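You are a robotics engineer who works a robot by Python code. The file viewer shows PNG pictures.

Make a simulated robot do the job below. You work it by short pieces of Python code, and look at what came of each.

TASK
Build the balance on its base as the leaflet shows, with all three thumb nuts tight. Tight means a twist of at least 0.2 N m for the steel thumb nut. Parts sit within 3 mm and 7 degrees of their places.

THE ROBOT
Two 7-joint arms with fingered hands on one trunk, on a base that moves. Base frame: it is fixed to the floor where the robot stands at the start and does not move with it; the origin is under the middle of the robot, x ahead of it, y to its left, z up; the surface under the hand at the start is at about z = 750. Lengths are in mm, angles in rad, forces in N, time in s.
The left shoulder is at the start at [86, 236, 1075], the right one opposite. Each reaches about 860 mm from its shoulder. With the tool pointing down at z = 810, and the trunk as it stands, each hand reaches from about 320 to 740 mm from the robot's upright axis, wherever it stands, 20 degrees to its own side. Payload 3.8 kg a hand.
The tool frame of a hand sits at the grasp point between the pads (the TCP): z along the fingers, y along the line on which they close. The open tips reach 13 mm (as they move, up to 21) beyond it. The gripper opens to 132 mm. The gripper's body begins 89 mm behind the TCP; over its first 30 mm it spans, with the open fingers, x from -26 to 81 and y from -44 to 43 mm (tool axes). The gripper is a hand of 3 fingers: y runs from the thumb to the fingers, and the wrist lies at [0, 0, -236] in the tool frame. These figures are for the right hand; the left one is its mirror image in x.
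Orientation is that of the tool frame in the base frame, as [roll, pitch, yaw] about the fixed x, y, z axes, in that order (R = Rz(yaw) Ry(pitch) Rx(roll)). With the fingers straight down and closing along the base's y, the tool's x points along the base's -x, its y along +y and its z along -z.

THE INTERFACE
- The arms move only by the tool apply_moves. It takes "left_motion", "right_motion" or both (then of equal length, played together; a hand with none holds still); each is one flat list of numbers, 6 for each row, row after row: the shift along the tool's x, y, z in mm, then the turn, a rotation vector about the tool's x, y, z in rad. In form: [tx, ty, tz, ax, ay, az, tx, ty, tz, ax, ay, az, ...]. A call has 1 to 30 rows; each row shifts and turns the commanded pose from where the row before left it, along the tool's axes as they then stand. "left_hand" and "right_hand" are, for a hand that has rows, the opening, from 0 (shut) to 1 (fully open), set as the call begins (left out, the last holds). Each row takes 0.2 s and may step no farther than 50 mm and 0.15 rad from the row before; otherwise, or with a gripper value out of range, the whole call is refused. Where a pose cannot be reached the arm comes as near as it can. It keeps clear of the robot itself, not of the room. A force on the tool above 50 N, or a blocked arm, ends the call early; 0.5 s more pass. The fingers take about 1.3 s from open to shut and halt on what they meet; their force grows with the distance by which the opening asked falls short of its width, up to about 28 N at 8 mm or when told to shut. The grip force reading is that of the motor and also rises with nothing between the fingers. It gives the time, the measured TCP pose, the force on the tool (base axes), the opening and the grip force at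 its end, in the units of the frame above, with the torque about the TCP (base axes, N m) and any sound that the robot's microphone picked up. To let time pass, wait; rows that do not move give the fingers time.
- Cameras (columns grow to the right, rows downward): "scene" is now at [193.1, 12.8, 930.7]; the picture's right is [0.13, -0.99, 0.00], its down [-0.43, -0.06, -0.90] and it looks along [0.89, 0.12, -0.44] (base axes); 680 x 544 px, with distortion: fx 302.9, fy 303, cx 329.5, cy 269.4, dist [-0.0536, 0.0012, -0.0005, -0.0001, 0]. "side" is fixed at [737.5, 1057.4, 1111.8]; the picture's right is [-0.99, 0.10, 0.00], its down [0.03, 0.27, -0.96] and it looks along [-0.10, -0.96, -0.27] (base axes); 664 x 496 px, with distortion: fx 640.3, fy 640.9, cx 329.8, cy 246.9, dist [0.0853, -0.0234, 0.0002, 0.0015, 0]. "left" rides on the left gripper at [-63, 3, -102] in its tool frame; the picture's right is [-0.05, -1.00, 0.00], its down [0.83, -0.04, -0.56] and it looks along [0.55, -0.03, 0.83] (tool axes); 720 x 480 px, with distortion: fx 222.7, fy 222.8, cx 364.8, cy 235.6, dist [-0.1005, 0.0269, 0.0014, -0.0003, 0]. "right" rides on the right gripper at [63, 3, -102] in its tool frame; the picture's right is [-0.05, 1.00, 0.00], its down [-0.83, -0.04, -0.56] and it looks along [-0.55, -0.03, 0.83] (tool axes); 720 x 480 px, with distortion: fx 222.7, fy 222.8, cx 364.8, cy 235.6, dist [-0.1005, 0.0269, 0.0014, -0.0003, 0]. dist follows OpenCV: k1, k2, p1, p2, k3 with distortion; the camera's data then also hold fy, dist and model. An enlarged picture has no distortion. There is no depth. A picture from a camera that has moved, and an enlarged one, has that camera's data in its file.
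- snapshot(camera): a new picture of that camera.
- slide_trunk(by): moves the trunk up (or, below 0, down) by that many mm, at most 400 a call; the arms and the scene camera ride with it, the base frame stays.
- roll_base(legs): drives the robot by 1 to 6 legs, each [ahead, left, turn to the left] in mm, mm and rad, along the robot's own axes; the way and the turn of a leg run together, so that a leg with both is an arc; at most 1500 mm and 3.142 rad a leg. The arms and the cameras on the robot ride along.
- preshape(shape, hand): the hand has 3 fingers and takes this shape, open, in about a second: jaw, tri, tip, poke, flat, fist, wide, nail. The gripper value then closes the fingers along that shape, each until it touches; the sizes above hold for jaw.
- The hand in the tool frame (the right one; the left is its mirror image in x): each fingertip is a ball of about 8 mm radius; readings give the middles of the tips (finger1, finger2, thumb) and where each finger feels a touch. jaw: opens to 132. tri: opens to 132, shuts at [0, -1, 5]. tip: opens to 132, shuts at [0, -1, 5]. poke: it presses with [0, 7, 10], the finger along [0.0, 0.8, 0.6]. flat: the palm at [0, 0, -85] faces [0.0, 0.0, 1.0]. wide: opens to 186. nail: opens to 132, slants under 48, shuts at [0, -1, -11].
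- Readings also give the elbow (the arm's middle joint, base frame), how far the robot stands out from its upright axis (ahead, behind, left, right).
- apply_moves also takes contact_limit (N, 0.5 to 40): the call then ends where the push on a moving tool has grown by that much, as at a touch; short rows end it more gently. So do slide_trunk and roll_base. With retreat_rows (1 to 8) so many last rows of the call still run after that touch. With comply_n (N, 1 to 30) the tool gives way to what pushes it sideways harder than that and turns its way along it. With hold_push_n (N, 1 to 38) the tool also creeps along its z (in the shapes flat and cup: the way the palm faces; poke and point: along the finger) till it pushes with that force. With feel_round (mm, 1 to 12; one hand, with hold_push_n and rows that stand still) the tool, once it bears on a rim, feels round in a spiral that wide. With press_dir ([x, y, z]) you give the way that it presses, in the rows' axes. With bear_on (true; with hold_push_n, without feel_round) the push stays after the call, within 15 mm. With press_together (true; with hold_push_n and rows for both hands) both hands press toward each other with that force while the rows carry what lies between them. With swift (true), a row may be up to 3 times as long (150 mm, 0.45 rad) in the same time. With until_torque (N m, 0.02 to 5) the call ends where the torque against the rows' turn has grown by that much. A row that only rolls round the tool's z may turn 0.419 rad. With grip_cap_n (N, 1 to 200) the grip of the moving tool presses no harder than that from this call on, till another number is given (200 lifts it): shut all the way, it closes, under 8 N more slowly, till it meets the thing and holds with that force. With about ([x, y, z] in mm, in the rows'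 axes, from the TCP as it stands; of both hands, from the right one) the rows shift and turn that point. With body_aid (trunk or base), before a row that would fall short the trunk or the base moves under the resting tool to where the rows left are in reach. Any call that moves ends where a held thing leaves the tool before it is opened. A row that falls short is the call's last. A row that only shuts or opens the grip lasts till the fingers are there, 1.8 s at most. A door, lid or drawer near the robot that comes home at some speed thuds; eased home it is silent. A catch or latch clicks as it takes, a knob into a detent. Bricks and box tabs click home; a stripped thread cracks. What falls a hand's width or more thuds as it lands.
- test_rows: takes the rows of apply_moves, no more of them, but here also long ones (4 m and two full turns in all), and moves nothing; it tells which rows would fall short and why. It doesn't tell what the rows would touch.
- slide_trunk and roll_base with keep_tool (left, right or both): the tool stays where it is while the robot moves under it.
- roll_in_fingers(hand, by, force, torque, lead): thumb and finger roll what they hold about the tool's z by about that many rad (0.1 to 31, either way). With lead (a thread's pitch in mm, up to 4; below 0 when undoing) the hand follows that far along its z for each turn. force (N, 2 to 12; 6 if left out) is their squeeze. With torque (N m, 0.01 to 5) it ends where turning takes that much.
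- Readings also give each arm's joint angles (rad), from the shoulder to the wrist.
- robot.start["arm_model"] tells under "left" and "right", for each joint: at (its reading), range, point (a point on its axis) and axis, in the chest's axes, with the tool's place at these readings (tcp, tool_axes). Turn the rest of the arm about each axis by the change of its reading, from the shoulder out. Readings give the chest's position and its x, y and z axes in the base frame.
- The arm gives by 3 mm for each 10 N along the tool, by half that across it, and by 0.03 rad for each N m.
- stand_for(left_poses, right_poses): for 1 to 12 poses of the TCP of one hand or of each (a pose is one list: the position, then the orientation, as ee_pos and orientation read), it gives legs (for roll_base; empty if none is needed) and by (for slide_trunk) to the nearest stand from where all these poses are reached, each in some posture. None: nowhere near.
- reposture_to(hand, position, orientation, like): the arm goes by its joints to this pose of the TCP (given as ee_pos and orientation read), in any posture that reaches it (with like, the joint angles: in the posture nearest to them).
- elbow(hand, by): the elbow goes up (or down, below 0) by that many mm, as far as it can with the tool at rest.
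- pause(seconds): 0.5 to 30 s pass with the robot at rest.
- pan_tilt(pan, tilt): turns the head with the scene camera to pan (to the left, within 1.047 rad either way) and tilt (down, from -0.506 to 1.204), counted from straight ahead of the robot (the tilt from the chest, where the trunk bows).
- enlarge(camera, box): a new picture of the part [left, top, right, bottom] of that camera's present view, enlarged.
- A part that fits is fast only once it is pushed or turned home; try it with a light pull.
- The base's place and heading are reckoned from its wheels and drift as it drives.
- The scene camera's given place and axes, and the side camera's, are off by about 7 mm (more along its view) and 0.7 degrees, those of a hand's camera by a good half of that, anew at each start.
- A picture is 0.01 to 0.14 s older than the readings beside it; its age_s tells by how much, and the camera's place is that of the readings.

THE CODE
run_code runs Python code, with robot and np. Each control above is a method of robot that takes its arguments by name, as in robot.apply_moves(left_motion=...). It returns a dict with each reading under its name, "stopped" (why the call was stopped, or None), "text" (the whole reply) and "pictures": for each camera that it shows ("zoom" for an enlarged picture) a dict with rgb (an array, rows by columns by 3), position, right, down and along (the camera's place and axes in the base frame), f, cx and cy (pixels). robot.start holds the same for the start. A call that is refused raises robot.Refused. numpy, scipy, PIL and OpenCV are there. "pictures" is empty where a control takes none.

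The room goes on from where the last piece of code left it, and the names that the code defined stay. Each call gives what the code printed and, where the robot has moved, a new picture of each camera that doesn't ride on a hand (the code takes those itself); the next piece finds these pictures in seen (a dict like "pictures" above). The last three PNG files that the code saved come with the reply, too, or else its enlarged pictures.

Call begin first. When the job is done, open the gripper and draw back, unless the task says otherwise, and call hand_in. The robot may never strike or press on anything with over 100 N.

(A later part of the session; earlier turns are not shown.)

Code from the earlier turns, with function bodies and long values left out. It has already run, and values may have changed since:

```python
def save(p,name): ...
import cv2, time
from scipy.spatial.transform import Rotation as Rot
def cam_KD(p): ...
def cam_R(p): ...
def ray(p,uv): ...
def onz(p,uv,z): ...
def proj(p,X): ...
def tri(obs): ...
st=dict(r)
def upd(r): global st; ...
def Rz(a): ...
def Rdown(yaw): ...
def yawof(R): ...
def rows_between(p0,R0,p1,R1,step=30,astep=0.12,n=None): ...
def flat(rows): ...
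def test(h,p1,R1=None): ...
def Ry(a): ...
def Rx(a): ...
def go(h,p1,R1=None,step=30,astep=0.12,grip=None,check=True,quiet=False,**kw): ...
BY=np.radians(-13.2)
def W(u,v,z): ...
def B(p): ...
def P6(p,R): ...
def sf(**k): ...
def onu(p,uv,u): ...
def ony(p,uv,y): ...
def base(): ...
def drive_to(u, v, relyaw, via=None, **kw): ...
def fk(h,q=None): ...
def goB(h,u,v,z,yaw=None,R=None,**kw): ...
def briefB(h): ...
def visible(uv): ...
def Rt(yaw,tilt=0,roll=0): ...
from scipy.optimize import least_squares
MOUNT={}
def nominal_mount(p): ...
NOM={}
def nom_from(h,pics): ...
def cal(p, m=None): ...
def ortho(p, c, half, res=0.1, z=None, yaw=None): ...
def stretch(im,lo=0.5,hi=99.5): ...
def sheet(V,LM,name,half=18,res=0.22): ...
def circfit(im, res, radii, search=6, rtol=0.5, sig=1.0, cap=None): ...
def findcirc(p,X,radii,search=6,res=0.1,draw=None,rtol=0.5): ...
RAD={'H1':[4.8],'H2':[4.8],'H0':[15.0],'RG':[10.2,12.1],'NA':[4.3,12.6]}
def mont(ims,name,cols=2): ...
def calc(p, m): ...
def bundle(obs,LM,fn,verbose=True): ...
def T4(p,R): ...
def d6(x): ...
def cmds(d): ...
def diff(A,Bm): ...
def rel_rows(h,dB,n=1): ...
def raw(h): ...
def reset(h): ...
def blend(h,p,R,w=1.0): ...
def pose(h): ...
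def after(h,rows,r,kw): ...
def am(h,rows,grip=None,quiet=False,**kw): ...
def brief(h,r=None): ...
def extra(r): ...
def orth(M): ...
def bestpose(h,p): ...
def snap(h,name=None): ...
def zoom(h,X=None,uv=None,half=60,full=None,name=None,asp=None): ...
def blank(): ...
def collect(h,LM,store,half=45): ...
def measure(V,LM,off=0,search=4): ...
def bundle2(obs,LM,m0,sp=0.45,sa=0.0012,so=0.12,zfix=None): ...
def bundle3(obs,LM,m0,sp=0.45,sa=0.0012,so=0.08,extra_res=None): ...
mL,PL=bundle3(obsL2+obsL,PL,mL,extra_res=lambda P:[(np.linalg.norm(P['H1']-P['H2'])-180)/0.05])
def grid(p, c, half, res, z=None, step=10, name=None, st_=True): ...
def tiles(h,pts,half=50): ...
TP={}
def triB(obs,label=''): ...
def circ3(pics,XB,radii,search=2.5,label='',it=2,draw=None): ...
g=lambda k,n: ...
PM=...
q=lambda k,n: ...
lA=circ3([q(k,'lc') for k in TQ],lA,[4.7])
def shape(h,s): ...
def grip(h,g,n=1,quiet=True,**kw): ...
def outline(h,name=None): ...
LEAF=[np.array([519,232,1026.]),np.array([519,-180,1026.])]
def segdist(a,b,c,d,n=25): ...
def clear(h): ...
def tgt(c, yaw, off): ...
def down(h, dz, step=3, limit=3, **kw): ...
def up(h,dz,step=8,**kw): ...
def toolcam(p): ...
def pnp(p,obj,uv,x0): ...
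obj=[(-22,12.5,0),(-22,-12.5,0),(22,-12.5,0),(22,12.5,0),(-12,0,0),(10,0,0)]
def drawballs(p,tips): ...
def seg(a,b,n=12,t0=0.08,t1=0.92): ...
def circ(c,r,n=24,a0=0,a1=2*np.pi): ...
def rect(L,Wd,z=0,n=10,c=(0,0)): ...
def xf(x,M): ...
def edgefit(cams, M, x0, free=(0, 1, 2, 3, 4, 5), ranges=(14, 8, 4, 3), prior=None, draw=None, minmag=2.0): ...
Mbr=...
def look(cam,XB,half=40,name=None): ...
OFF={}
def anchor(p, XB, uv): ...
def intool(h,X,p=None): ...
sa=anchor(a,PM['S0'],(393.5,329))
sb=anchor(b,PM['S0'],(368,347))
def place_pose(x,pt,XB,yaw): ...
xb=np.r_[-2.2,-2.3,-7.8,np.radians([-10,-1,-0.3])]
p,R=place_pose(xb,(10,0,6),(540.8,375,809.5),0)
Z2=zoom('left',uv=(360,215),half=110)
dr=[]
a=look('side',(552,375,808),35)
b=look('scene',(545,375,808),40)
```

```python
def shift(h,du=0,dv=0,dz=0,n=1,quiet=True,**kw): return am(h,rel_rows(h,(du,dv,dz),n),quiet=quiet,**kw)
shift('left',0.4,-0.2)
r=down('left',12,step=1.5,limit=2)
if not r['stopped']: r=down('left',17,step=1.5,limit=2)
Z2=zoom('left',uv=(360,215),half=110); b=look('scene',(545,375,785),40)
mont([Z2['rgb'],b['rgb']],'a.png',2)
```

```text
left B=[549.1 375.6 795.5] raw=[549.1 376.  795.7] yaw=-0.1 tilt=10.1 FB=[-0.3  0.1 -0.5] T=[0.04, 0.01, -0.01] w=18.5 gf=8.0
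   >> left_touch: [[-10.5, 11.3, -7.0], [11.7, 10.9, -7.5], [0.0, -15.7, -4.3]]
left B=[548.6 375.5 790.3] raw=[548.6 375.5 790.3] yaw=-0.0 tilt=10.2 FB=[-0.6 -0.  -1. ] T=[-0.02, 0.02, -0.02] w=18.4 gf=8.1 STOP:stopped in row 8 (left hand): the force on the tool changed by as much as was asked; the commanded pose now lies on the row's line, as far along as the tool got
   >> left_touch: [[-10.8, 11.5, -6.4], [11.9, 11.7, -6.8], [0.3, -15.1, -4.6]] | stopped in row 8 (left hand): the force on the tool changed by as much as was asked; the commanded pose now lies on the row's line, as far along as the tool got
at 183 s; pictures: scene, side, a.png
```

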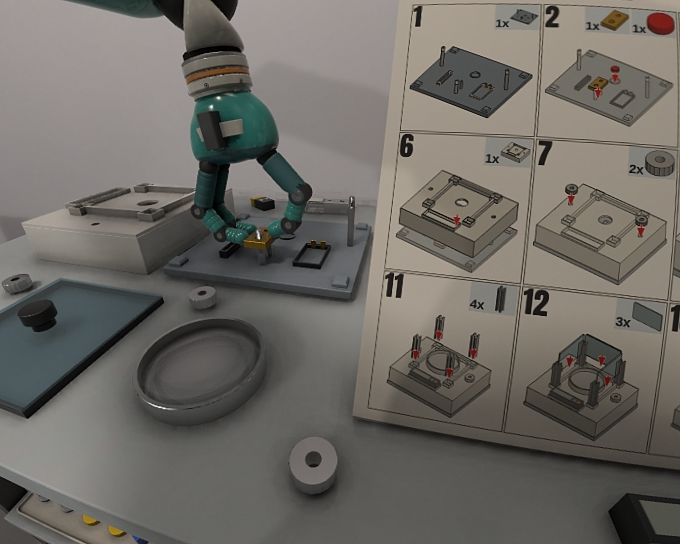

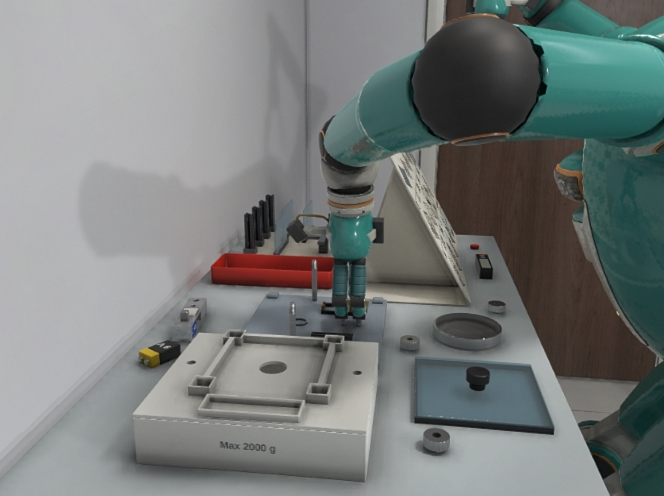

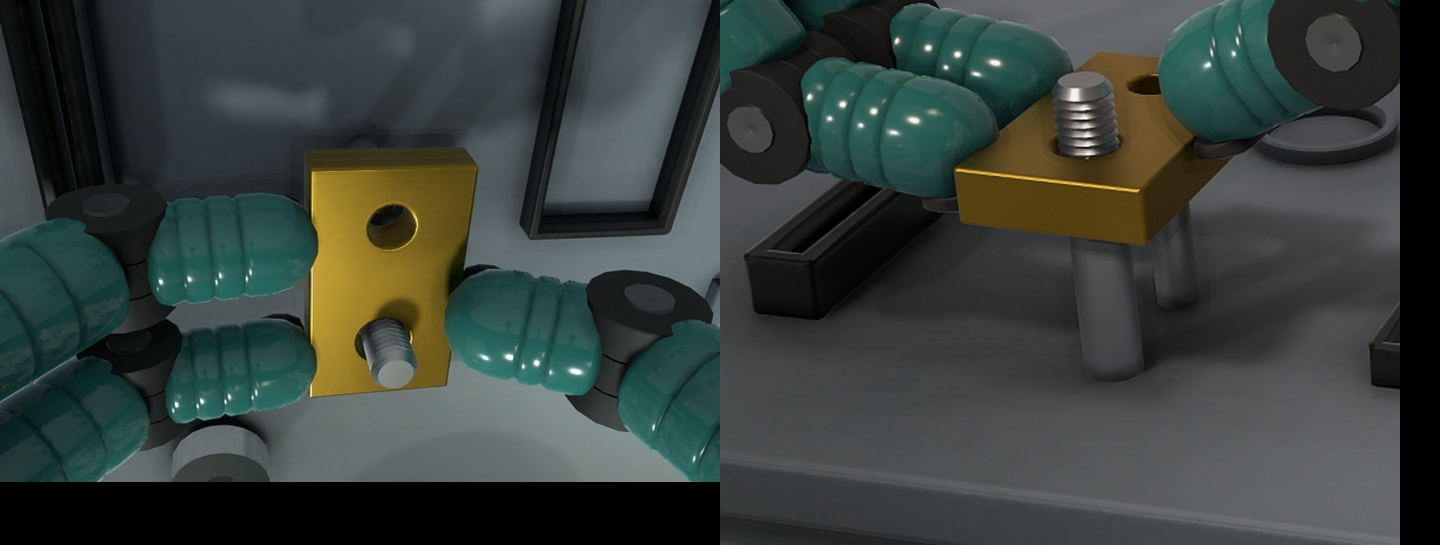

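```python
r=down('left',12,step=1.5,limit=3)
if not r['stopped']: r=down('left',9,step=1,limit=3)
Z2=zoom('left',uv=(360,215),half=110); b=look('scene',(548,385,775),50)
mont([Z2['rgb'],b['rgb']],'a.png',2)
```

```text
left B=[549.  375.3 777.8] raw=[549.4 375.1 777.4] yaw=-0.0 tilt=10.2 FB=[-1.4  0.5 -0.7] T=[0.01, 0.03, 0.01] w=18.4 gf=7.7
   >> left_touch: [[-11.1, 10.2, -6.1], [12.4, 11.0, -7.6], [-0.2, -15.2, -3.5]]
left B=[547.9 375.6 769.6] raw=[547.9 375.6 769.6] yaw=-0.0 tilt=10.1 FB=[ 0.3 -0.8  0.8] T=[0.03, -0.03, -0.02] w=17.9 gf=8.0 STOP:stopped in row 9 (left hand): the force on the tool changed by as much as was asked; the commanded pose now lies on the row's line, as far along as the tool got
   >> left_touch: [[-11.1, 11.2, -6.2], [12.0, 11.2, -8.6], [-0.2, -14.6, -3.9]] | stopped in row 9 (left hand): the force on the tool changed by as much as was asked; the commanded pose now lies on the row's line, as far along as the tool got
at 188 s; pictures: scene, side, a.png
```

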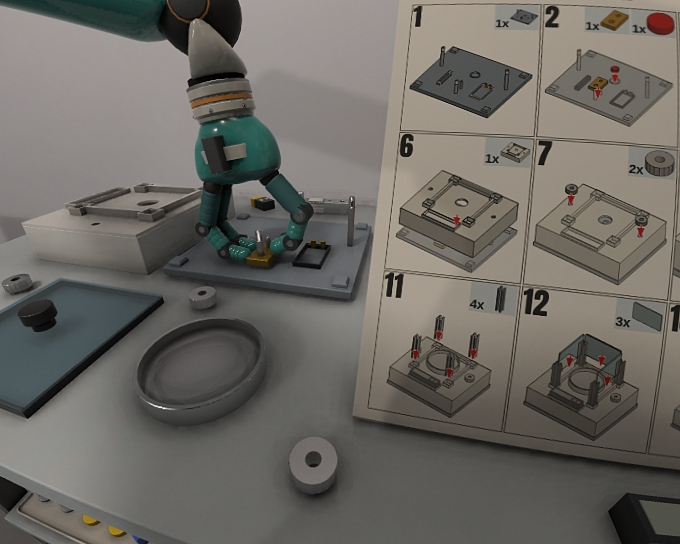

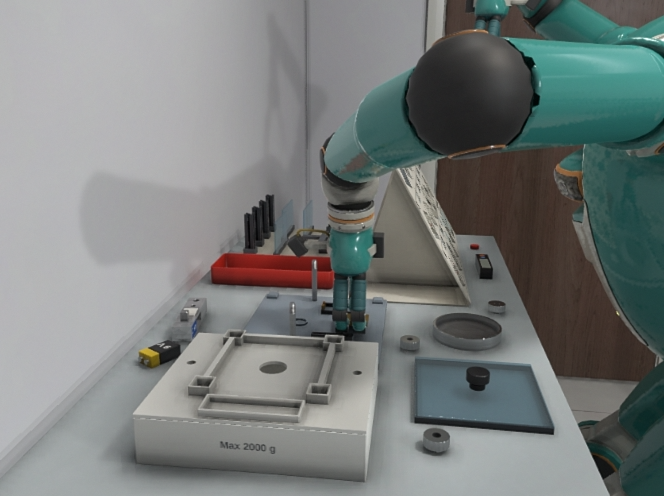

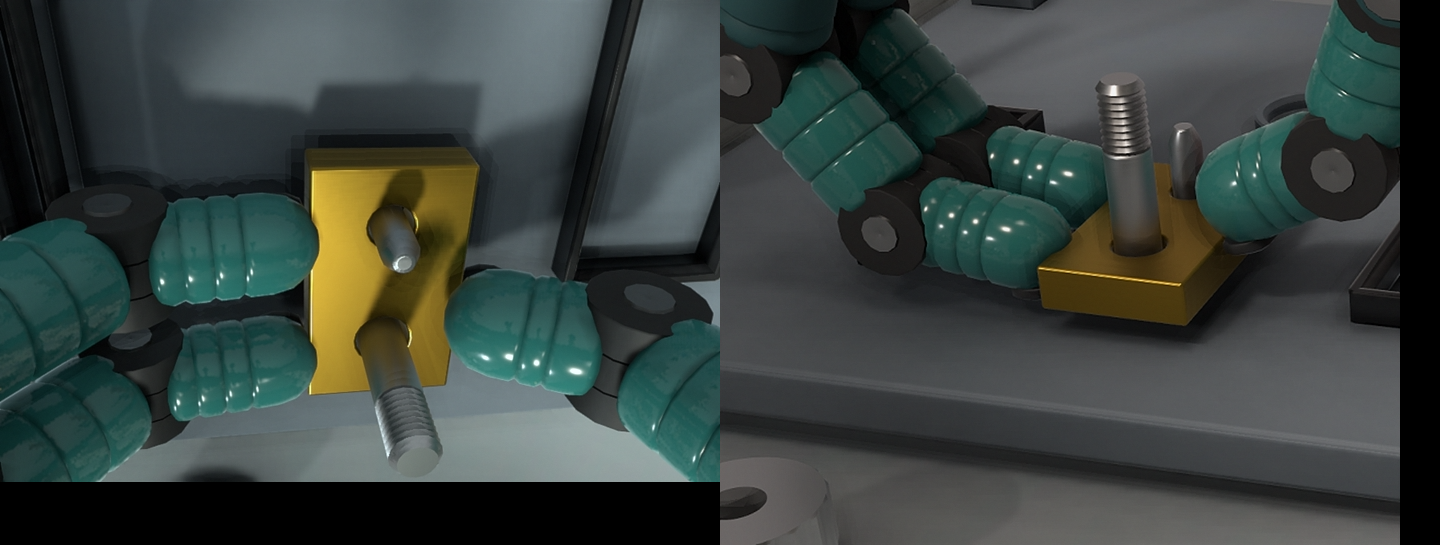

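```python
shift('left',0,0,1.5)
grip('left',30/132,quiet=False)
up('left',10,step=5); grip('left',40/132); up('left',60,step=10)
goB('left',570,375,850,0,quiet=True)
Z2=zoom('left',X=W(555,375,770),half=70); b=look('scene',(548,375,775),45)
a1,_,_=findcirc(cal(Z2),W(540.8,375,806.5),[3.0],search=2); print(B(a1))
mont([Z2['rgb'],b['rgb']],'a.png',2)
```

```text
left B=[547.9 375.5 770.8] raw=[548.2 375.5 770.7] yaw=-0.0 tilt=10.1 FB=[-0.4  0.   1. ] T=[0.05, -0.05, 0.02] w=30.4 gf=0.1
   >> left_mean force: [0.07, -0.16, 0.25] | left_touch: [[-12.3, 46.8, -10.1], -, -] | right_mean force: [0.07, 0.21, -0.06]
left B=[548.  375.6 781.1] raw=[548.1 375.8 781.5] yaw=-0.0 tilt=10.2 FB=[-0.2 -0.8 -0.7] T=[0.0, -0.02, 0.0] w=30.3 gf=0.0
left B=[547.9 375.7 841. ] raw=[547.7 375.9 840.8] yaw=-0.0 tilt=10.2 FB=[0.8 0.3 0.5] T=[0.02, 0.03, -0.04] w=38.6 gf=0.1
[541.264 374.781 806.5  ]
at 194 s; pictures: scene, side, a.png
```

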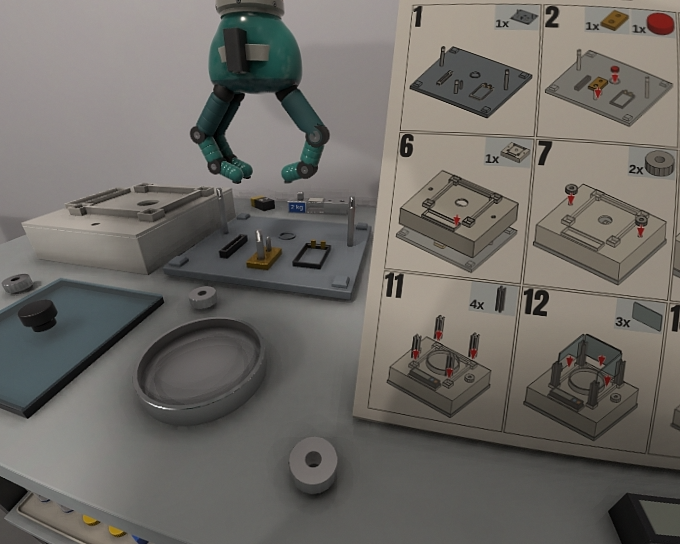

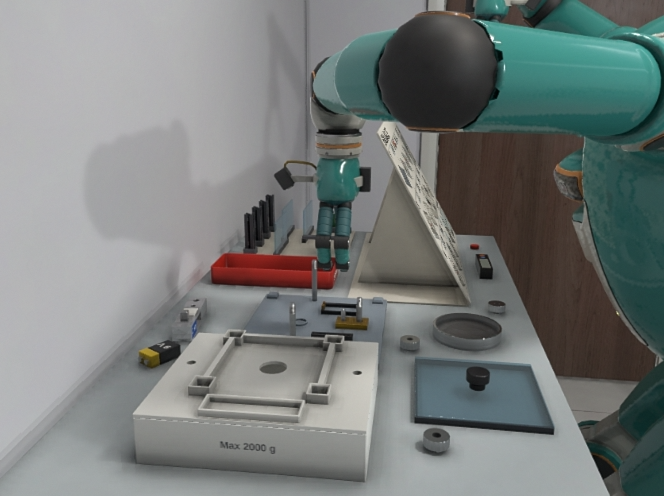

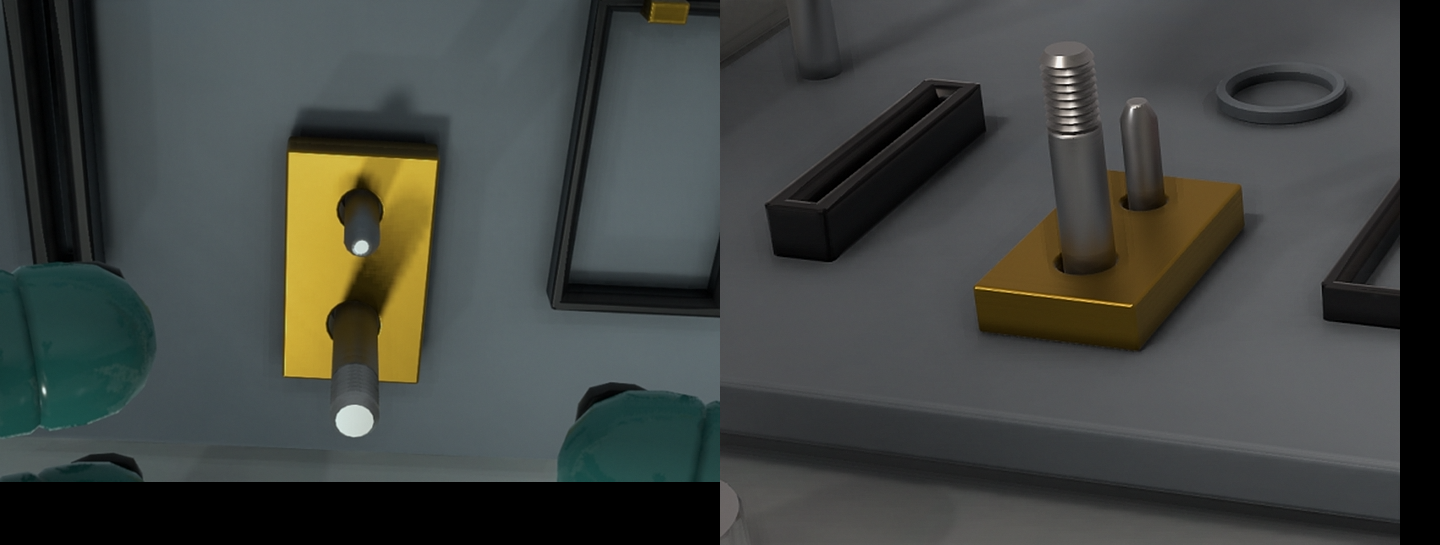

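```python
dr=[]
SLm=circ3([TP[k]['SL'] for k in (0,90,180)],PM['SL'],[3.0],draw=dr,label='SL')
SRm=circ3([TP[k]['SR'] for k in (0,90)],PM['SR'],[3.0],draw=dr,label='SR')
goB('left',520,480,1000,0,quiet=True); shape('left','jaw'); goB('left',450,540,1080,0)
marks={'S0':PM['S0'],'pin':PM['pin'],'SL':PM['SL'],'SR':PM['SR'],'RG':B(PL['RG']),'H0':B(PL['H0']),'H1':B(PL['H1']),'H2':B(PL['H2']),'NA':B(PL['NA']),'lA':lA}
SZ={k:look('side',X,20) for k,X in marks.items()}
ims=[]
for k,p in SZ.items():
    im=p['rgb'].copy(); uv=proj(p,W(*marks[k])); cv2.drawMarker(im,(int(uv[0]),int(uv[1])),(255,0,0),cv2.MARKER_CROSS,20,2); ims.append(cv2.resize(im,(332,249),interpolation=cv2.INTER_AREA))
mont(ims,'a.png',4); mont(dr,'b.png',5); print(p['rgb'].shape,p['f'])
```

```text
SL [616.59 464.63 829.33] [0.3, 0.07, 0.24] [3.02]
SR [616.23 284.71 829.04] [0.02, 0.02] [2.95]
left B=[ 449.9  540.1 1080. ] raw=[ 449.5  541.  1079.9] yaw=-0.0 tilt=0.2 FB=[-0.3  1.1  0.3] T=[0.0, -0.03, -0.01] w=131.1 gf=0.2
(498, 664, 3) 10331.7
at 198 s; pictures: scene, side, a.png, b.png
```

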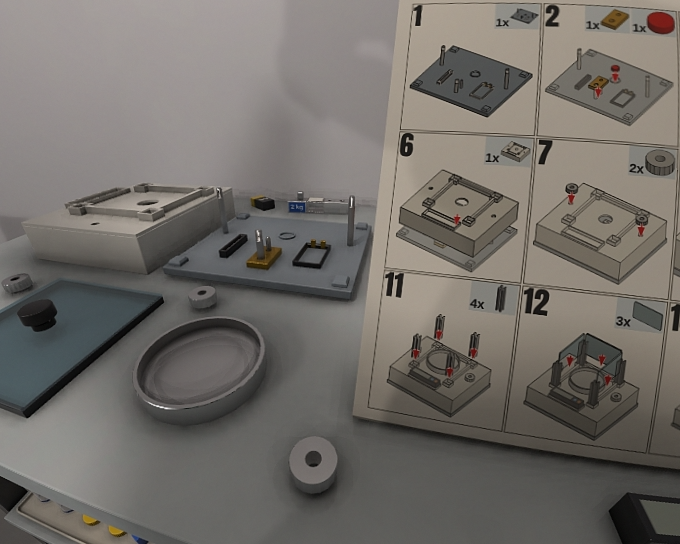

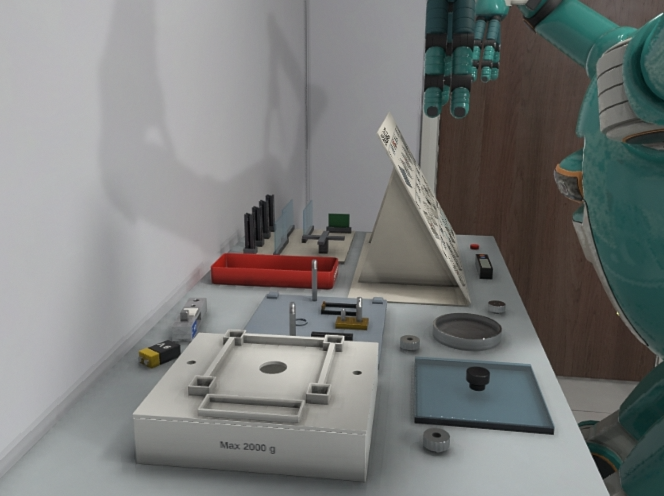

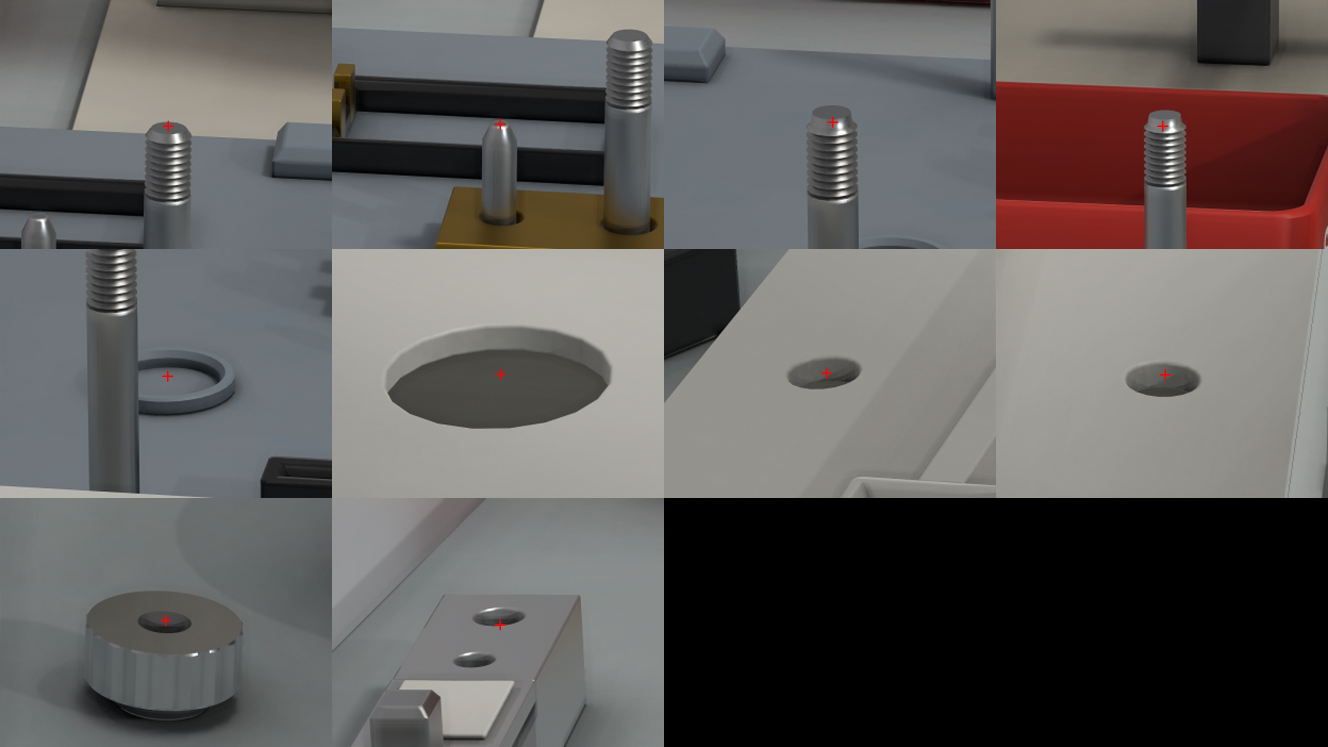

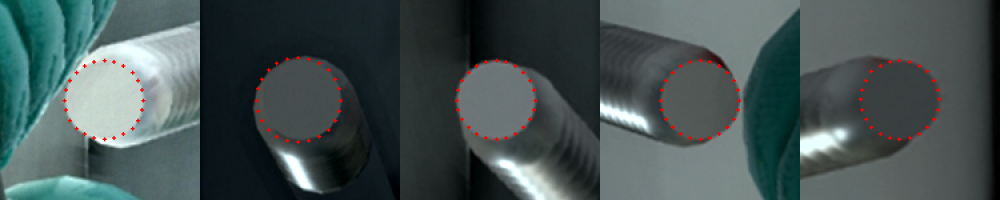

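```python
PM['SL']=(616.6,464.75,829.3); PM['SR']=(616.5,284.75,829.3); marks['SL']=PM['SL']; marks['SR']=PM['SR']
pk={'S0':(168,127),'pin':(167,127),'SL':(168,111),'SR':(169,115),'RG':(172,128),'H0':(166,128),'H1':(160,124),'H2':(167,130),'NA':(164,124),'lA':(167,119)}
def rs(m): return np.r_[np.concatenate([(proj(calc(SZ[k],m),W(*marks[k]))-2*np.array(pk[k])-0.5)/12/0.25 for k in pk]),m[:3]/7,m[3:]/0.012]
o=least_squares(rs,np.zeros(6),x_scale=[1,1,1,.001,.001,.001]); print(o.x[:3],np.degrees(o.x[3:]),(o.fun[:-6]*0.25).round(2))
sc=calc(SZ['S0'],o.x)
SIDEB={k:B(sc[k]) for k in('position','right','down','along')}; print(SIDEB)
ORG=np.zeros(3); BY0=BY
def W(u,v,z): return Rz(BY)@np.array([u,v,z],float)+ORG
def B(p): return Rz(-BY)@(np.array(p,float)-ORG)
def Wd(d): return Rz(BY)@np.array(d,float)
def Bd(d): return Rz(-BY)@np.array(d,float)
def rel_rows(h,dB,n=1):
    p,R=pose(h); d=R.T@Wd(dB)/n
    return [list(d)+[0,0,0]]*n
def brief(h,r=None):
    p,R=pose(h); pr,Rr=raw(h)
    s=f"{h} B={np.round(B(p),1)} raw={np.round(B(pr),1)} yaw={np.degrees(yawof(R)-BY):.1f} tilt={np.degrees(np.arccos(np.clip(-Rr[2,2],-1,1))):.1f} FB={np.round(Bd(st[h+'_force']),1)} TB={np.round(Bd(st[h+'_torque']),2)} w={st[h+'_grip_width']} gf={st[h+'_grip_force']}"
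    if r is not None and r.get('stopped'): s+=' STOP'
    print(s)
def tgt(c,yaw,off):
    return np.array(c[:2])-Bd(Rdown(BY+np.radians(yaw))@np.array([off[0],off[1],0]))[:2]
def sidecal(p):
    q=dict(p); q['position']=W(*SIDEB['position'])
    for k in('right','down','along'): q[k]=Wd(SIDEB[k])
    return q
def look(cam,XB,half=40,name=None):
    f=robot.snapshot(camera=cam)['pictures'][cam]
    if cam=='side': f=sidecal(f)
    z=zoom(cam,uv=proj(f,W(*XB)),half=half,name=name)
    return sidecal(z) if cam=='side' else z
def drive_to(u,v,relyaw,via=None,**kw):
    x,y,h=base(); legs=[]
    for (uu,vv,ry) in (via or [])+[(u,v,relyaw)]:
        t=W(uu,vv,0); d=Rz(-h)@np.array([t[0]-x,t[1]-y,0])
        if np.linalg.norm(d)>5: legs.append([float(d[0]),float(d[1]),0.0]); x,y=t[0],t[1]
        if ry is not None and abs(BY+np.radians(ry)-h)>0.008:
            legs.append([0.0,0.0,float(BY+np.radians(ry)-h)]); h=BY+np.radians(ry)
    r=upd(robot.roll_base(legs=legs,**kw)); reset('left'); reset('right')
    b=base(); print('base',B([b[0],b[1],0])[:2],'rel heading',np.degrees(b[2]-BY),r['stopped']); extra(r)
    return r
r=drive_to(75,260,15); brief('left'); brief('right'); print(clear('right')); upd(robot.pan_tilt(pan=0.0,tilt=0.5)); blank()
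```

```text
[ 0.219 -2.306  0.53 ] [0.148 0.035 0.218] [ 0.08  0.05  0.18 -0.39  0.27 -0.    0.09 -0.01 -0.87 -0.29  0.01 -0.05  0.03 -0.04 -0.09  0.14  0.1   0.19  0.18  0.41]
{'position': array([ 476.483, 1196.713, 1113.873]), 'right': array([-0.992, -0.128,  0.004]), 'down': array([-0.039,  0.273, -0.961]), 'along': array([ 0.122, -0.954, -0.275])}
base [ 77.684 258.674] rel heading 15.262648062470962 None
left B=[ 235.1  720.5 1080.6] raw=[ 235.1  720.5 1080.6] yaw=30.9 tilt=0.3 FB=[-0.3 -0.3 -0.1] TB=[ 0.02 -0.03  0.02] w=131.1 gf=0.1
right B=[ 456.9  160.5 1093.1] raw=[ 456.9  160.5 1093.1] yaw=15.4 tilt=0.2 FB=[ 0.4  0.6 -0.1] TB=[-0.03 -0.01  0.  ] w=131.7 gf=0.1
leaflet top to axes: upper arm 192 forearm 195 hand 91; elbow [ 467. -117. 1214.]
at 202 s; pictures: scene, side, a.png
```

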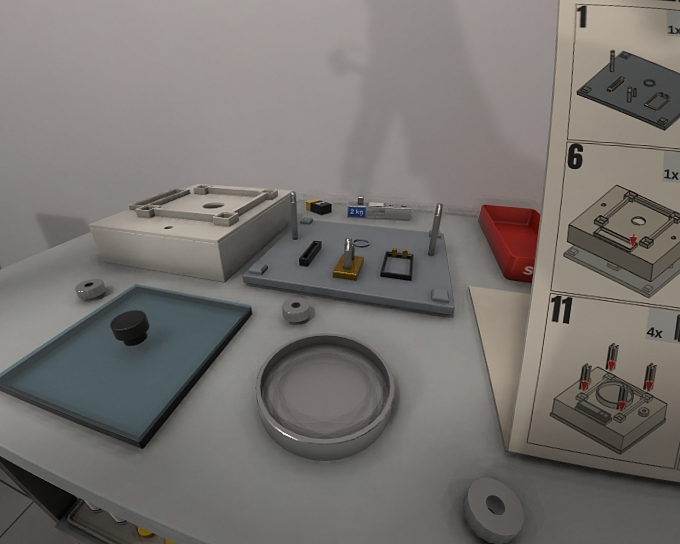

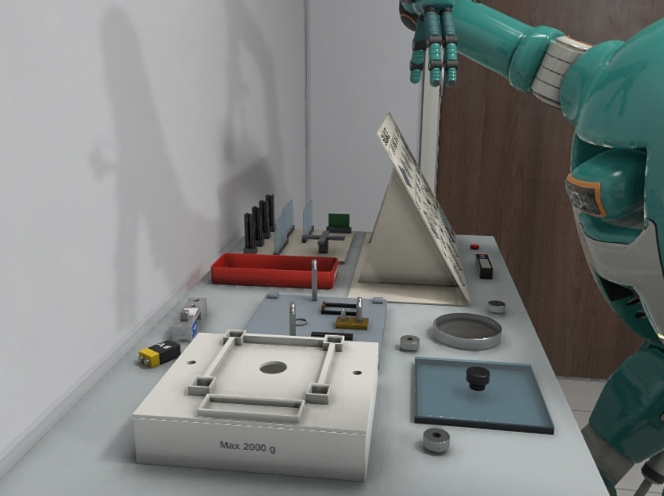

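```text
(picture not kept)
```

```python
def clr(h):
    P=np.array([B(p) for p in fk(h)])
    return segdist(P[1],P[3],*LEAF),segdist(P[3],P[5],*LEAF),segdist(P[5],P[7],*LEAF),P[3]
def gos(h,u,v,z,yaw=None,R=None,chunk=45,lim=(80,75,60),quiet=False,step=25,astep=0.12,**kw):
    if R is None: R=pose(h)[1] if yaw is None else Rdown(BY+np.radians(yaw))
    p0,R0=pose(h); p1=W(u,v,z)
    rows=rows_between(p0,R0,p1,R,n=min(30,max(1,len(rows_between(p0,R0,p1,R,40,0.15)))))
    t=robot.test_rows(**{h+'_motion':flat(rows)})
    if 'every row is in reach' not in t['text']: raise RuntimeError('NOT IN REACH: '+t['text'].split('\n')[0])
    rv=Rot.from_matrix(R0.T@R).as_rotvec()
    n=int(max(1,np.ceil(np.linalg.norm(p1-p0)/chunk),np.ceil(np.linalg.norm(rv)/0.5))); mn=np.array([1e3]*3); prev=np.array(clr(h)[:3])
    for i in range(1,n+1):
        r=go(h,p0+(p1-p0)*i/n,R0@Rot.from_rotvec(rv*i/n).as_matrix(),check=False,quiet=True,step=step,astep=astep,**kw)
        c=np.array(clr(h)[:3]); mn=np.minimum(mn,c)
        if r['stopped']: raise RuntimeError('stopped: '+str(r['stopped']))
        if i<n and np.any((c<np.array(lim))&(c<prev-1)): brief(h); raise RuntimeError('too near the leaflet: %s elbow %s'%(c.round(0),clr(h)[3].round(0)))
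        prev=c
    if not quiet: brief(h); print('   min clearance',mn.round(0),'now',c.round(0),'elbow',clr(h)[3].round(0))
    return r
NOM['right']=(np.array([63.,3,-102.3]),None)
ps=[]
f=robot.snapshot(camera='right')['pictures']['right']; f['tcp']=raw('right'); ps.append(f)
gos('right',540,380,1080,15)
f=robot.snapshot(camera='right')['pictures']['right']; f['tcp']=raw('right'); ps.append(f)
gos('right',580,420,920,0)
f=robot.snapshot(camera='right')['pictures']['right']; f['tcp']=raw('right'); ps.append(f)
nom_from('right',ps); Rl=NOM['left'][1]; print(Rl)
M_=np.diag([-1.,1,1]); NOM['right']=(np.array([63.,3,-102.3]),np.diag([-1.,1,1])@Rl@M_); print(NOM['right'])
f=snap('right','a.png')
```

```text
right B=[ 540.   380.2 1080.1] raw=[ 540.2  381.4 1080.9] yaw=15.0 tilt=0.2 FB=[-0.4 -0.4  0.4] TB=[-0.01  0.01  0.  ] w=131.7 gf=0.1
   min clearance [189. 196.  71.] now [190. 208. 160.] elbow [ 512.   96. 1234.]
right B=[580. 420. 920.] raw=[579.6 420.4 920.4] yaw=0.0 tilt=0.3 FB=[-0.4 -0.1  0. ] TB=[0.03 0.03 0.01] w=131.7 gf=0.0
   min clearance [123. 131. 162.] now [123. 131. 198.] elbow [ 535.  125. 1156.]
(array([  62.229,    3.719, -101.72 ]), array([[-0.051,  0.999, -0.   ],
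       [-0.83 , -0.043, -0.556],
       [-0.555, -0.028,  0.831]])) [1.218 0.761 1.011] 0.0009350928273460564
[[-0.052 -0.999 -0.   ]
 [ 0.831 -0.043 -0.555]
 [ 0.555 -0.029  0.832]]
(array([  63. ,    3. , -102.3]), array([[-0.052,  0.999,  0.   ],
       [-0.831, -0.043, -0.555],
       [-0.555, -0.029,  0.832]]))
at 210 s; pictures: scene, side, a.png
```

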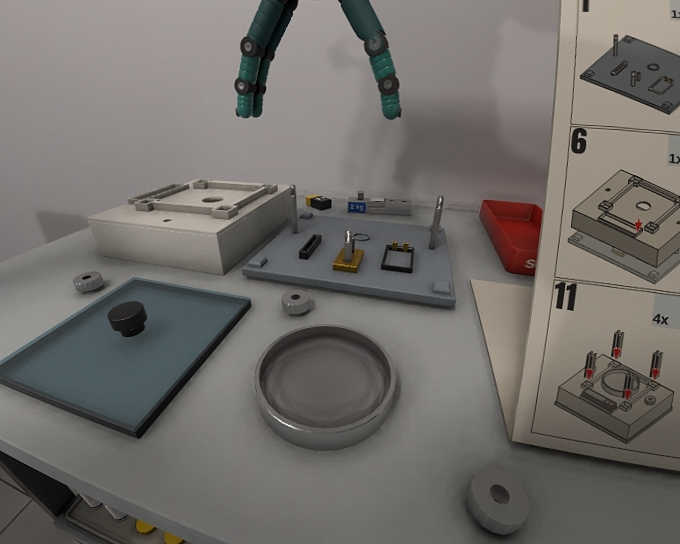

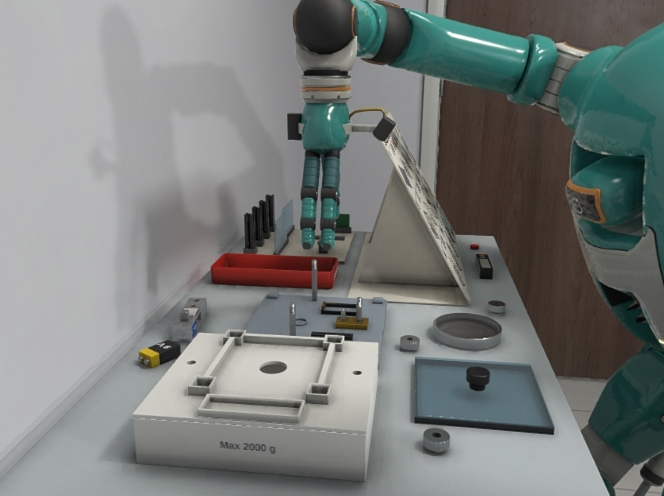

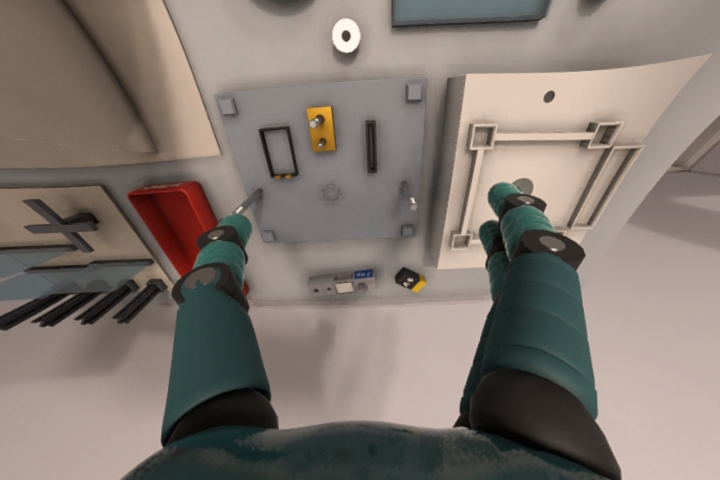

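```python
def elbow(h,by):
    r=upd(robot.elbow(hand=h,by=by)); extra(r); print(clear(h)); return r
elbow('right',120); print(st['right_joint angles'])
LMR={k:W(*marks[k]) for k in('RG','H0','H1','H2','NA','S0')}; RAD['S0']=[3.0]
VR=[]
collect('right',LMR,VR)
for (u,v,z,yaw,tilt,roll) in [(580,460,900,0,25,0),(560,450,960,0,10,0),(540,440,900,20,-15,0),(580,440,900,45,20,20),(590,440,900,90,0,0),(590,470,890,90,28,0),(590,440,960,100,10,-20),(590,440,900,135,0,0),(590,440,900,180,0,0),(600,440,900,180,25,0),(580,440,920,180,10,20),(580,440,900,225,15,0),(580,440,900,265,0,0),(580,420,900,265,25,0)]:
    try:
        gos('right',u,v,z,R=Rt(yaw,tilt,roll),quiet=True); print(np.round(clr('right')[:3]),clr('right')[3].round(0),end=' '); collect('right',LMR,VR)
    except RuntimeError as e: print(yaw,tilt,roll,str(e)[:200])
blank()
```

```text
leaflet top to axes: upper arm 234 forearm 201 hand 198; elbow [ 464.  173. 1277.]
[2.704, 0.499, -2.241, 1.396, 2.52, -1.077, -0.386]
0 ['RG', 'H2', 'NA', 'S0']
[121. 117. 252.] [ 499.  221. 1145.] 1 ['RG', 'H2', 'NA', 'S0']
[192. 193. 224.] [ 494.  172. 1228.] 2 ['RG', 'H2', 'NA', 'S0']
[224. 183. 196.] [ 478.  153. 1269.] 3 ['RG', 'H1', 'NA', 'S0']
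[149. 149. 249.] [ 452.  282. 1150.] 4 ['RG', 'H1', 'NA', 'S0']
[156. 149. 221.] [ 518.  156. 1190.] 5 ['RG', 'H0', 'H1', 'H2', 'NA', 'S0']
90 28 0 NOT IN REACH: right hand would fall short: row 4 (row 4: the arm is stretched; short by 4.0 mm and 0.07 rad; no clear posture reaches the last pose from here; it does with the base 100.0 mm ahead and 
[135. 135. 230.] [ 468.  266. 1147.] 6 ['RG', 'H0', 'H2', 'NA', 'S0']
[143. 141. 220.] [ 523.  152. 1177.] 7 ['RG', 'H1', 'H2', 'S0']
180 0 0 NOT IN REACH: right hand would fall short: row 5, 6 (row 5: joint 7 at its end (1 is at the shoulder); short by 1.0 mm and 0.087 rad; another posture of the arm reaches the last pose; with body_aid th
[173. 152. 209.] [ 509.  157. 1210.] 8 ['RG', 'H1', 'NA', 'S0']
[118. 121. 164.] [ 543.   63. 1153.] 9 ['RG', 'H0', 'H1', 'H2', 'NA']
225 15 0 NOT IN REACH: right hand would fall short: row 1, 2, 3, 4, 5, 6 (row 1: joint 7 at its end (1 is at the shoulder); short by 3.0 mm and 0.14 rad; another posture of the arm reaches the last pose; with 
265 0 0 NOT IN REACH: right hand would fall short: row 1, 2, 3, 4, 5, 6, 7, 8, 9, 10 (row 1: joint 7 at its end (1 is at the shoulder); short by 2.0 mm and 0.157 rad; another posture of the arm reaches the la
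265 25 0 NOT IN REACH: right hand would fall short: row 1, 2, 3, 4, 5, 6, 7, 8, 9, 10 (row 1: joint 7 at its end (1 is at the shoulder); short by 3.0 mm and 0.14 rad; another posture of the arm reaches the las
at 230 s; pictures: scene, side, a.png
```

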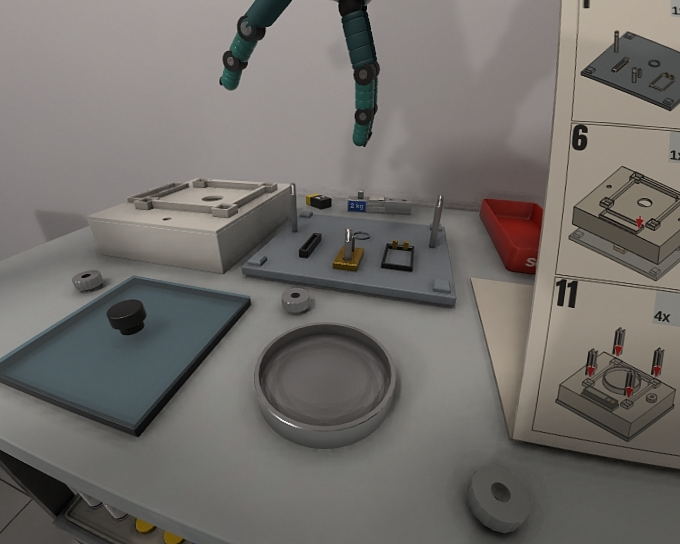

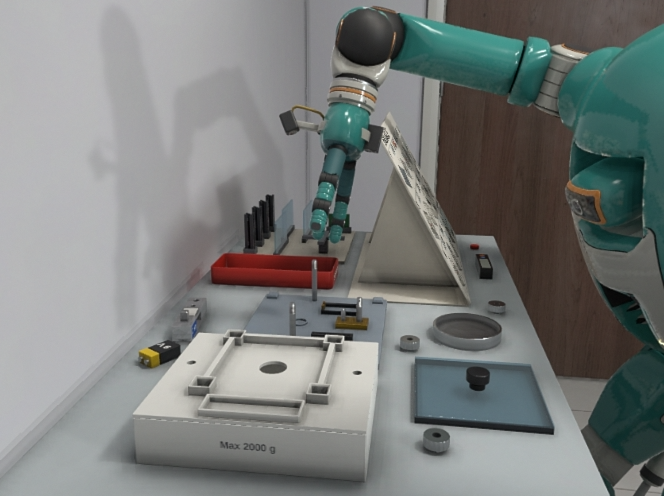

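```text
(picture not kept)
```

```python
gos('right',570,420,930,90,quiet=True); gos('right',570,420,930,0,quiet=True)
for (u,v,z,yaw,tilt,roll) in [(570,420,900,-45,0,0),(570,420,900,-45,25,0),(580,420,900,-90,0,0),(580,400,900,-90,25,0),(570,420,950,-90,15,20),(570,420,900,-90,15,-20),(570,420,900,-135,10,0),(560,400,890,-150,-15,0)]:
    try:
        gos('right',u,v,z,R=Rt(yaw,tilt,roll),quiet=True); print(np.round(clr('right')[:3]),clr('right')[3].round(0),end=' '); collect('right',LMR,VR)
    except RuntimeError as e: print(yaw,tilt,roll,str(e)[:200])
obsR,dr=measure(VR,LMR,search=7)
mont([cv2.resize(d,(100,100),interpolation=cv2.INTER_AREA) for d in dr],'a.png',14)
```

```text
[162. 151. 196.] [ 521.  133. 1200.] 10 ['RG', 'H0', 'H1', 'NA', 'S0']
[117. 125. 173.] [ 543.   69. 1150.] 11 ['RG', 'H0', 'H1', 'H2', 'NA', 'S0']
[180. 162. 198.] [ 509.  142. 1219.] 12 ['RG', 'NA', 'S0']
[168. 117. 115.] [ 524.   22. 1208.] 13 ['RG', 'S0']
[150. 161. 185.] [ 532.   89. 1188.] 14 ['H2', 'NA', 'S0']
[220. 146. 149.] [ 489.  108. 1271.] 15 ['RG', 'S0']
[207. 163. 175.] [ 496.  121. 1254.] 16 ['RG', 'H2', 'NA', 'S0']
[168. 152. 195.] [ 510.  162. 1203.] 17 ['RG', 'H2', 'NA', 'S0']
at 256 s; pictures: scene, side, a.png
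```

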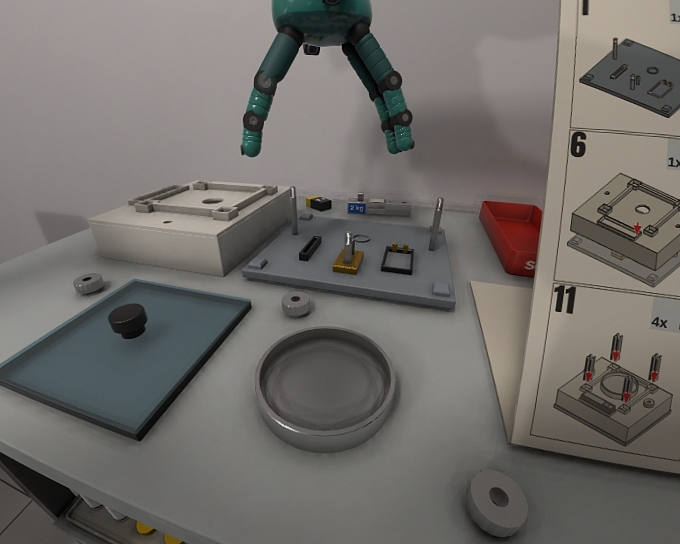

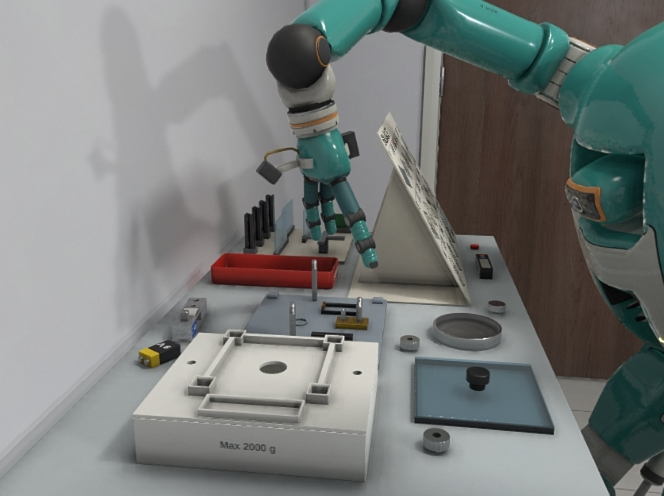

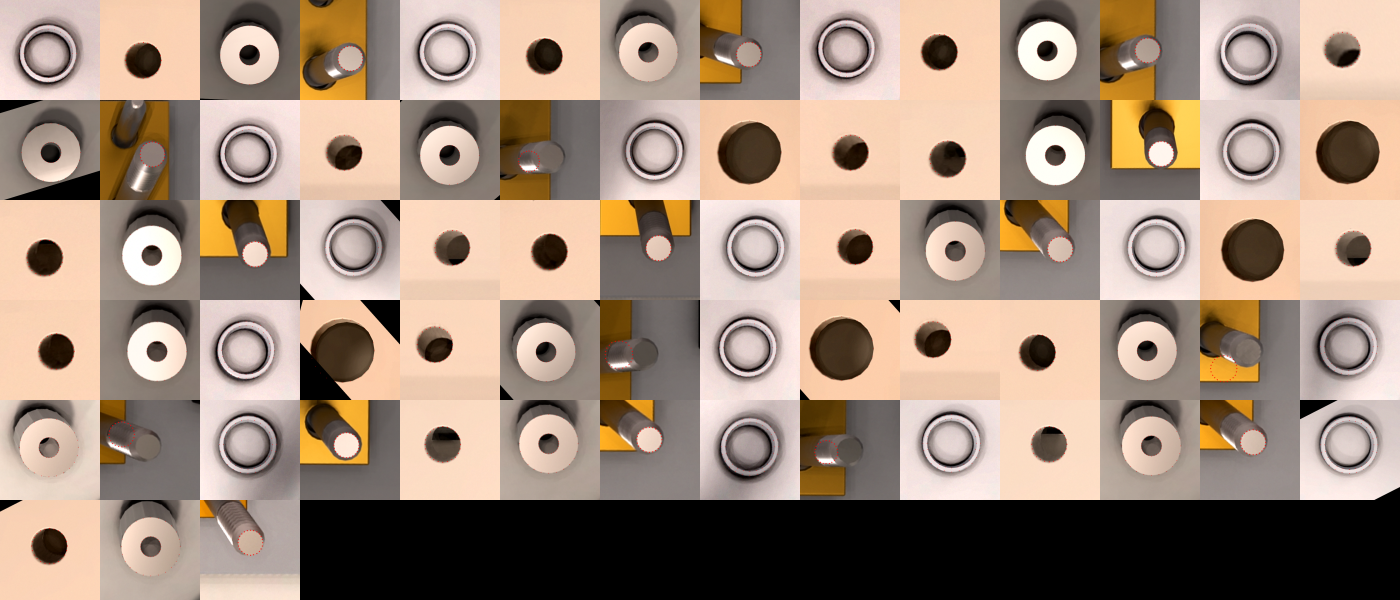

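```python
ob=[o for o in obsR if o[1]!='S0']
mR,PR=bundle3(ob,LMR,np.zeros(6),extra_res=lambda P:[(np.linalg.norm(P['H1']-P['H2'])-180)/0.05,(P['RG'][2]-766.56)/0.3])
MOUNT['right']=mR
def register(meas,ref=None,rot=True):
    # meas: name -> base-frame point; ref: name -> bench point. Moves the bench frame.
    global ORG,BY
    ref=ref or marks
    A=np.array([ref[k][:2] for k in meas],float); Bm=np.array([meas[k][:2] for k in meas],float)
    a=A-A.mean(0); b=Bm-Bm.mean(0)
    th=np.arctan2((a[:,0]*b[:,1]-a[:,1]*b[:,0]).sum(),(a*b).sum()) if rot and len(A)>1 else BY
    old=W(600,375,0); oby=BY
    BY=float(th); ORG=np.r_[Bm.mean(0)-(Rz(BY)[:2,:2]@A.mean(0)),0]
    print('frame moved by',Bd(W(600,375,0)-old)[:2].round(2),'turned',round(np.degrees(BY-oby),2),'res',{k:(B(meas[k])-np.array(ref[k])).round(2).tolist() for k in meas})
register(PR); blank()
```

```text
img rms 0.021 max 0.05 pose rms [0.484 0.26  0.439] [0.024 0.023 0.041]
mount [-2.059  1.186  1.418] [0.448 0.131 0.378] sd [0.164 0.187 0.315] [0.034 0.029 0.092]
  RG [624.7   374.317 766.434]
  H0 [615.76  585.575 801.523]
  H1 [705.832 585.202 801.438]
  H2 [525.837 585.976 801.604]
  NA [470.643 407.85  763.659]
frame moved by [-0.   -0.23] turned -0.11 res {'RG': [0.01, 0.03, -0.13], 'H0': [-0.03, -0.06, 0.12], 'H1': [0.03, 0.06, -0.04], 'H2': [0.03, -0.06, 0.13], 'NA': [-0.05, 0.03, -0.22]}
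at 256 s; pictures: a.png
```

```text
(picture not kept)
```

```python
gos('right',620,400,960,-90,quiet=True); gos('right',640,380,1000,0,quiet=True)
gos('right',660,330,1075,0)
gos('right',680,20,1075,R=Rt(0,10))
f=snap('right'); RK1=zoom('right',X=W(690,-40,770),half=130,name='a.png'); save(f,'b.png')
```

```text
right B=[ 660.2  330.  1075. ] raw=[ 662.1  329.7 1075.6] yaw=-0.0 tilt=0.2 FB=[ 0.8  0.3 -0.5] TB=[ 0.01  0.01 -0.04] w=131.7 gf=0.0
   min clearance [179. 196. 179.] now [194. 216. 180.] elbow [ 510.   81. 1242.]
right B=[ 680.    19.9 1075.1] raw=[ 679.6   19.  1076.6] yaw=0.0 tilt=10.1 FB=[0.7 0.6 0.9] TB=[ 0.   -0.01 -0.01] w=131.7 gf=0.1
   min clearance [188. 192. 156.] now [188. 192. 169.] elbow [ 471. -112. 1212.]
at 272 s; pictures: scene, side, a.png, b.png
```

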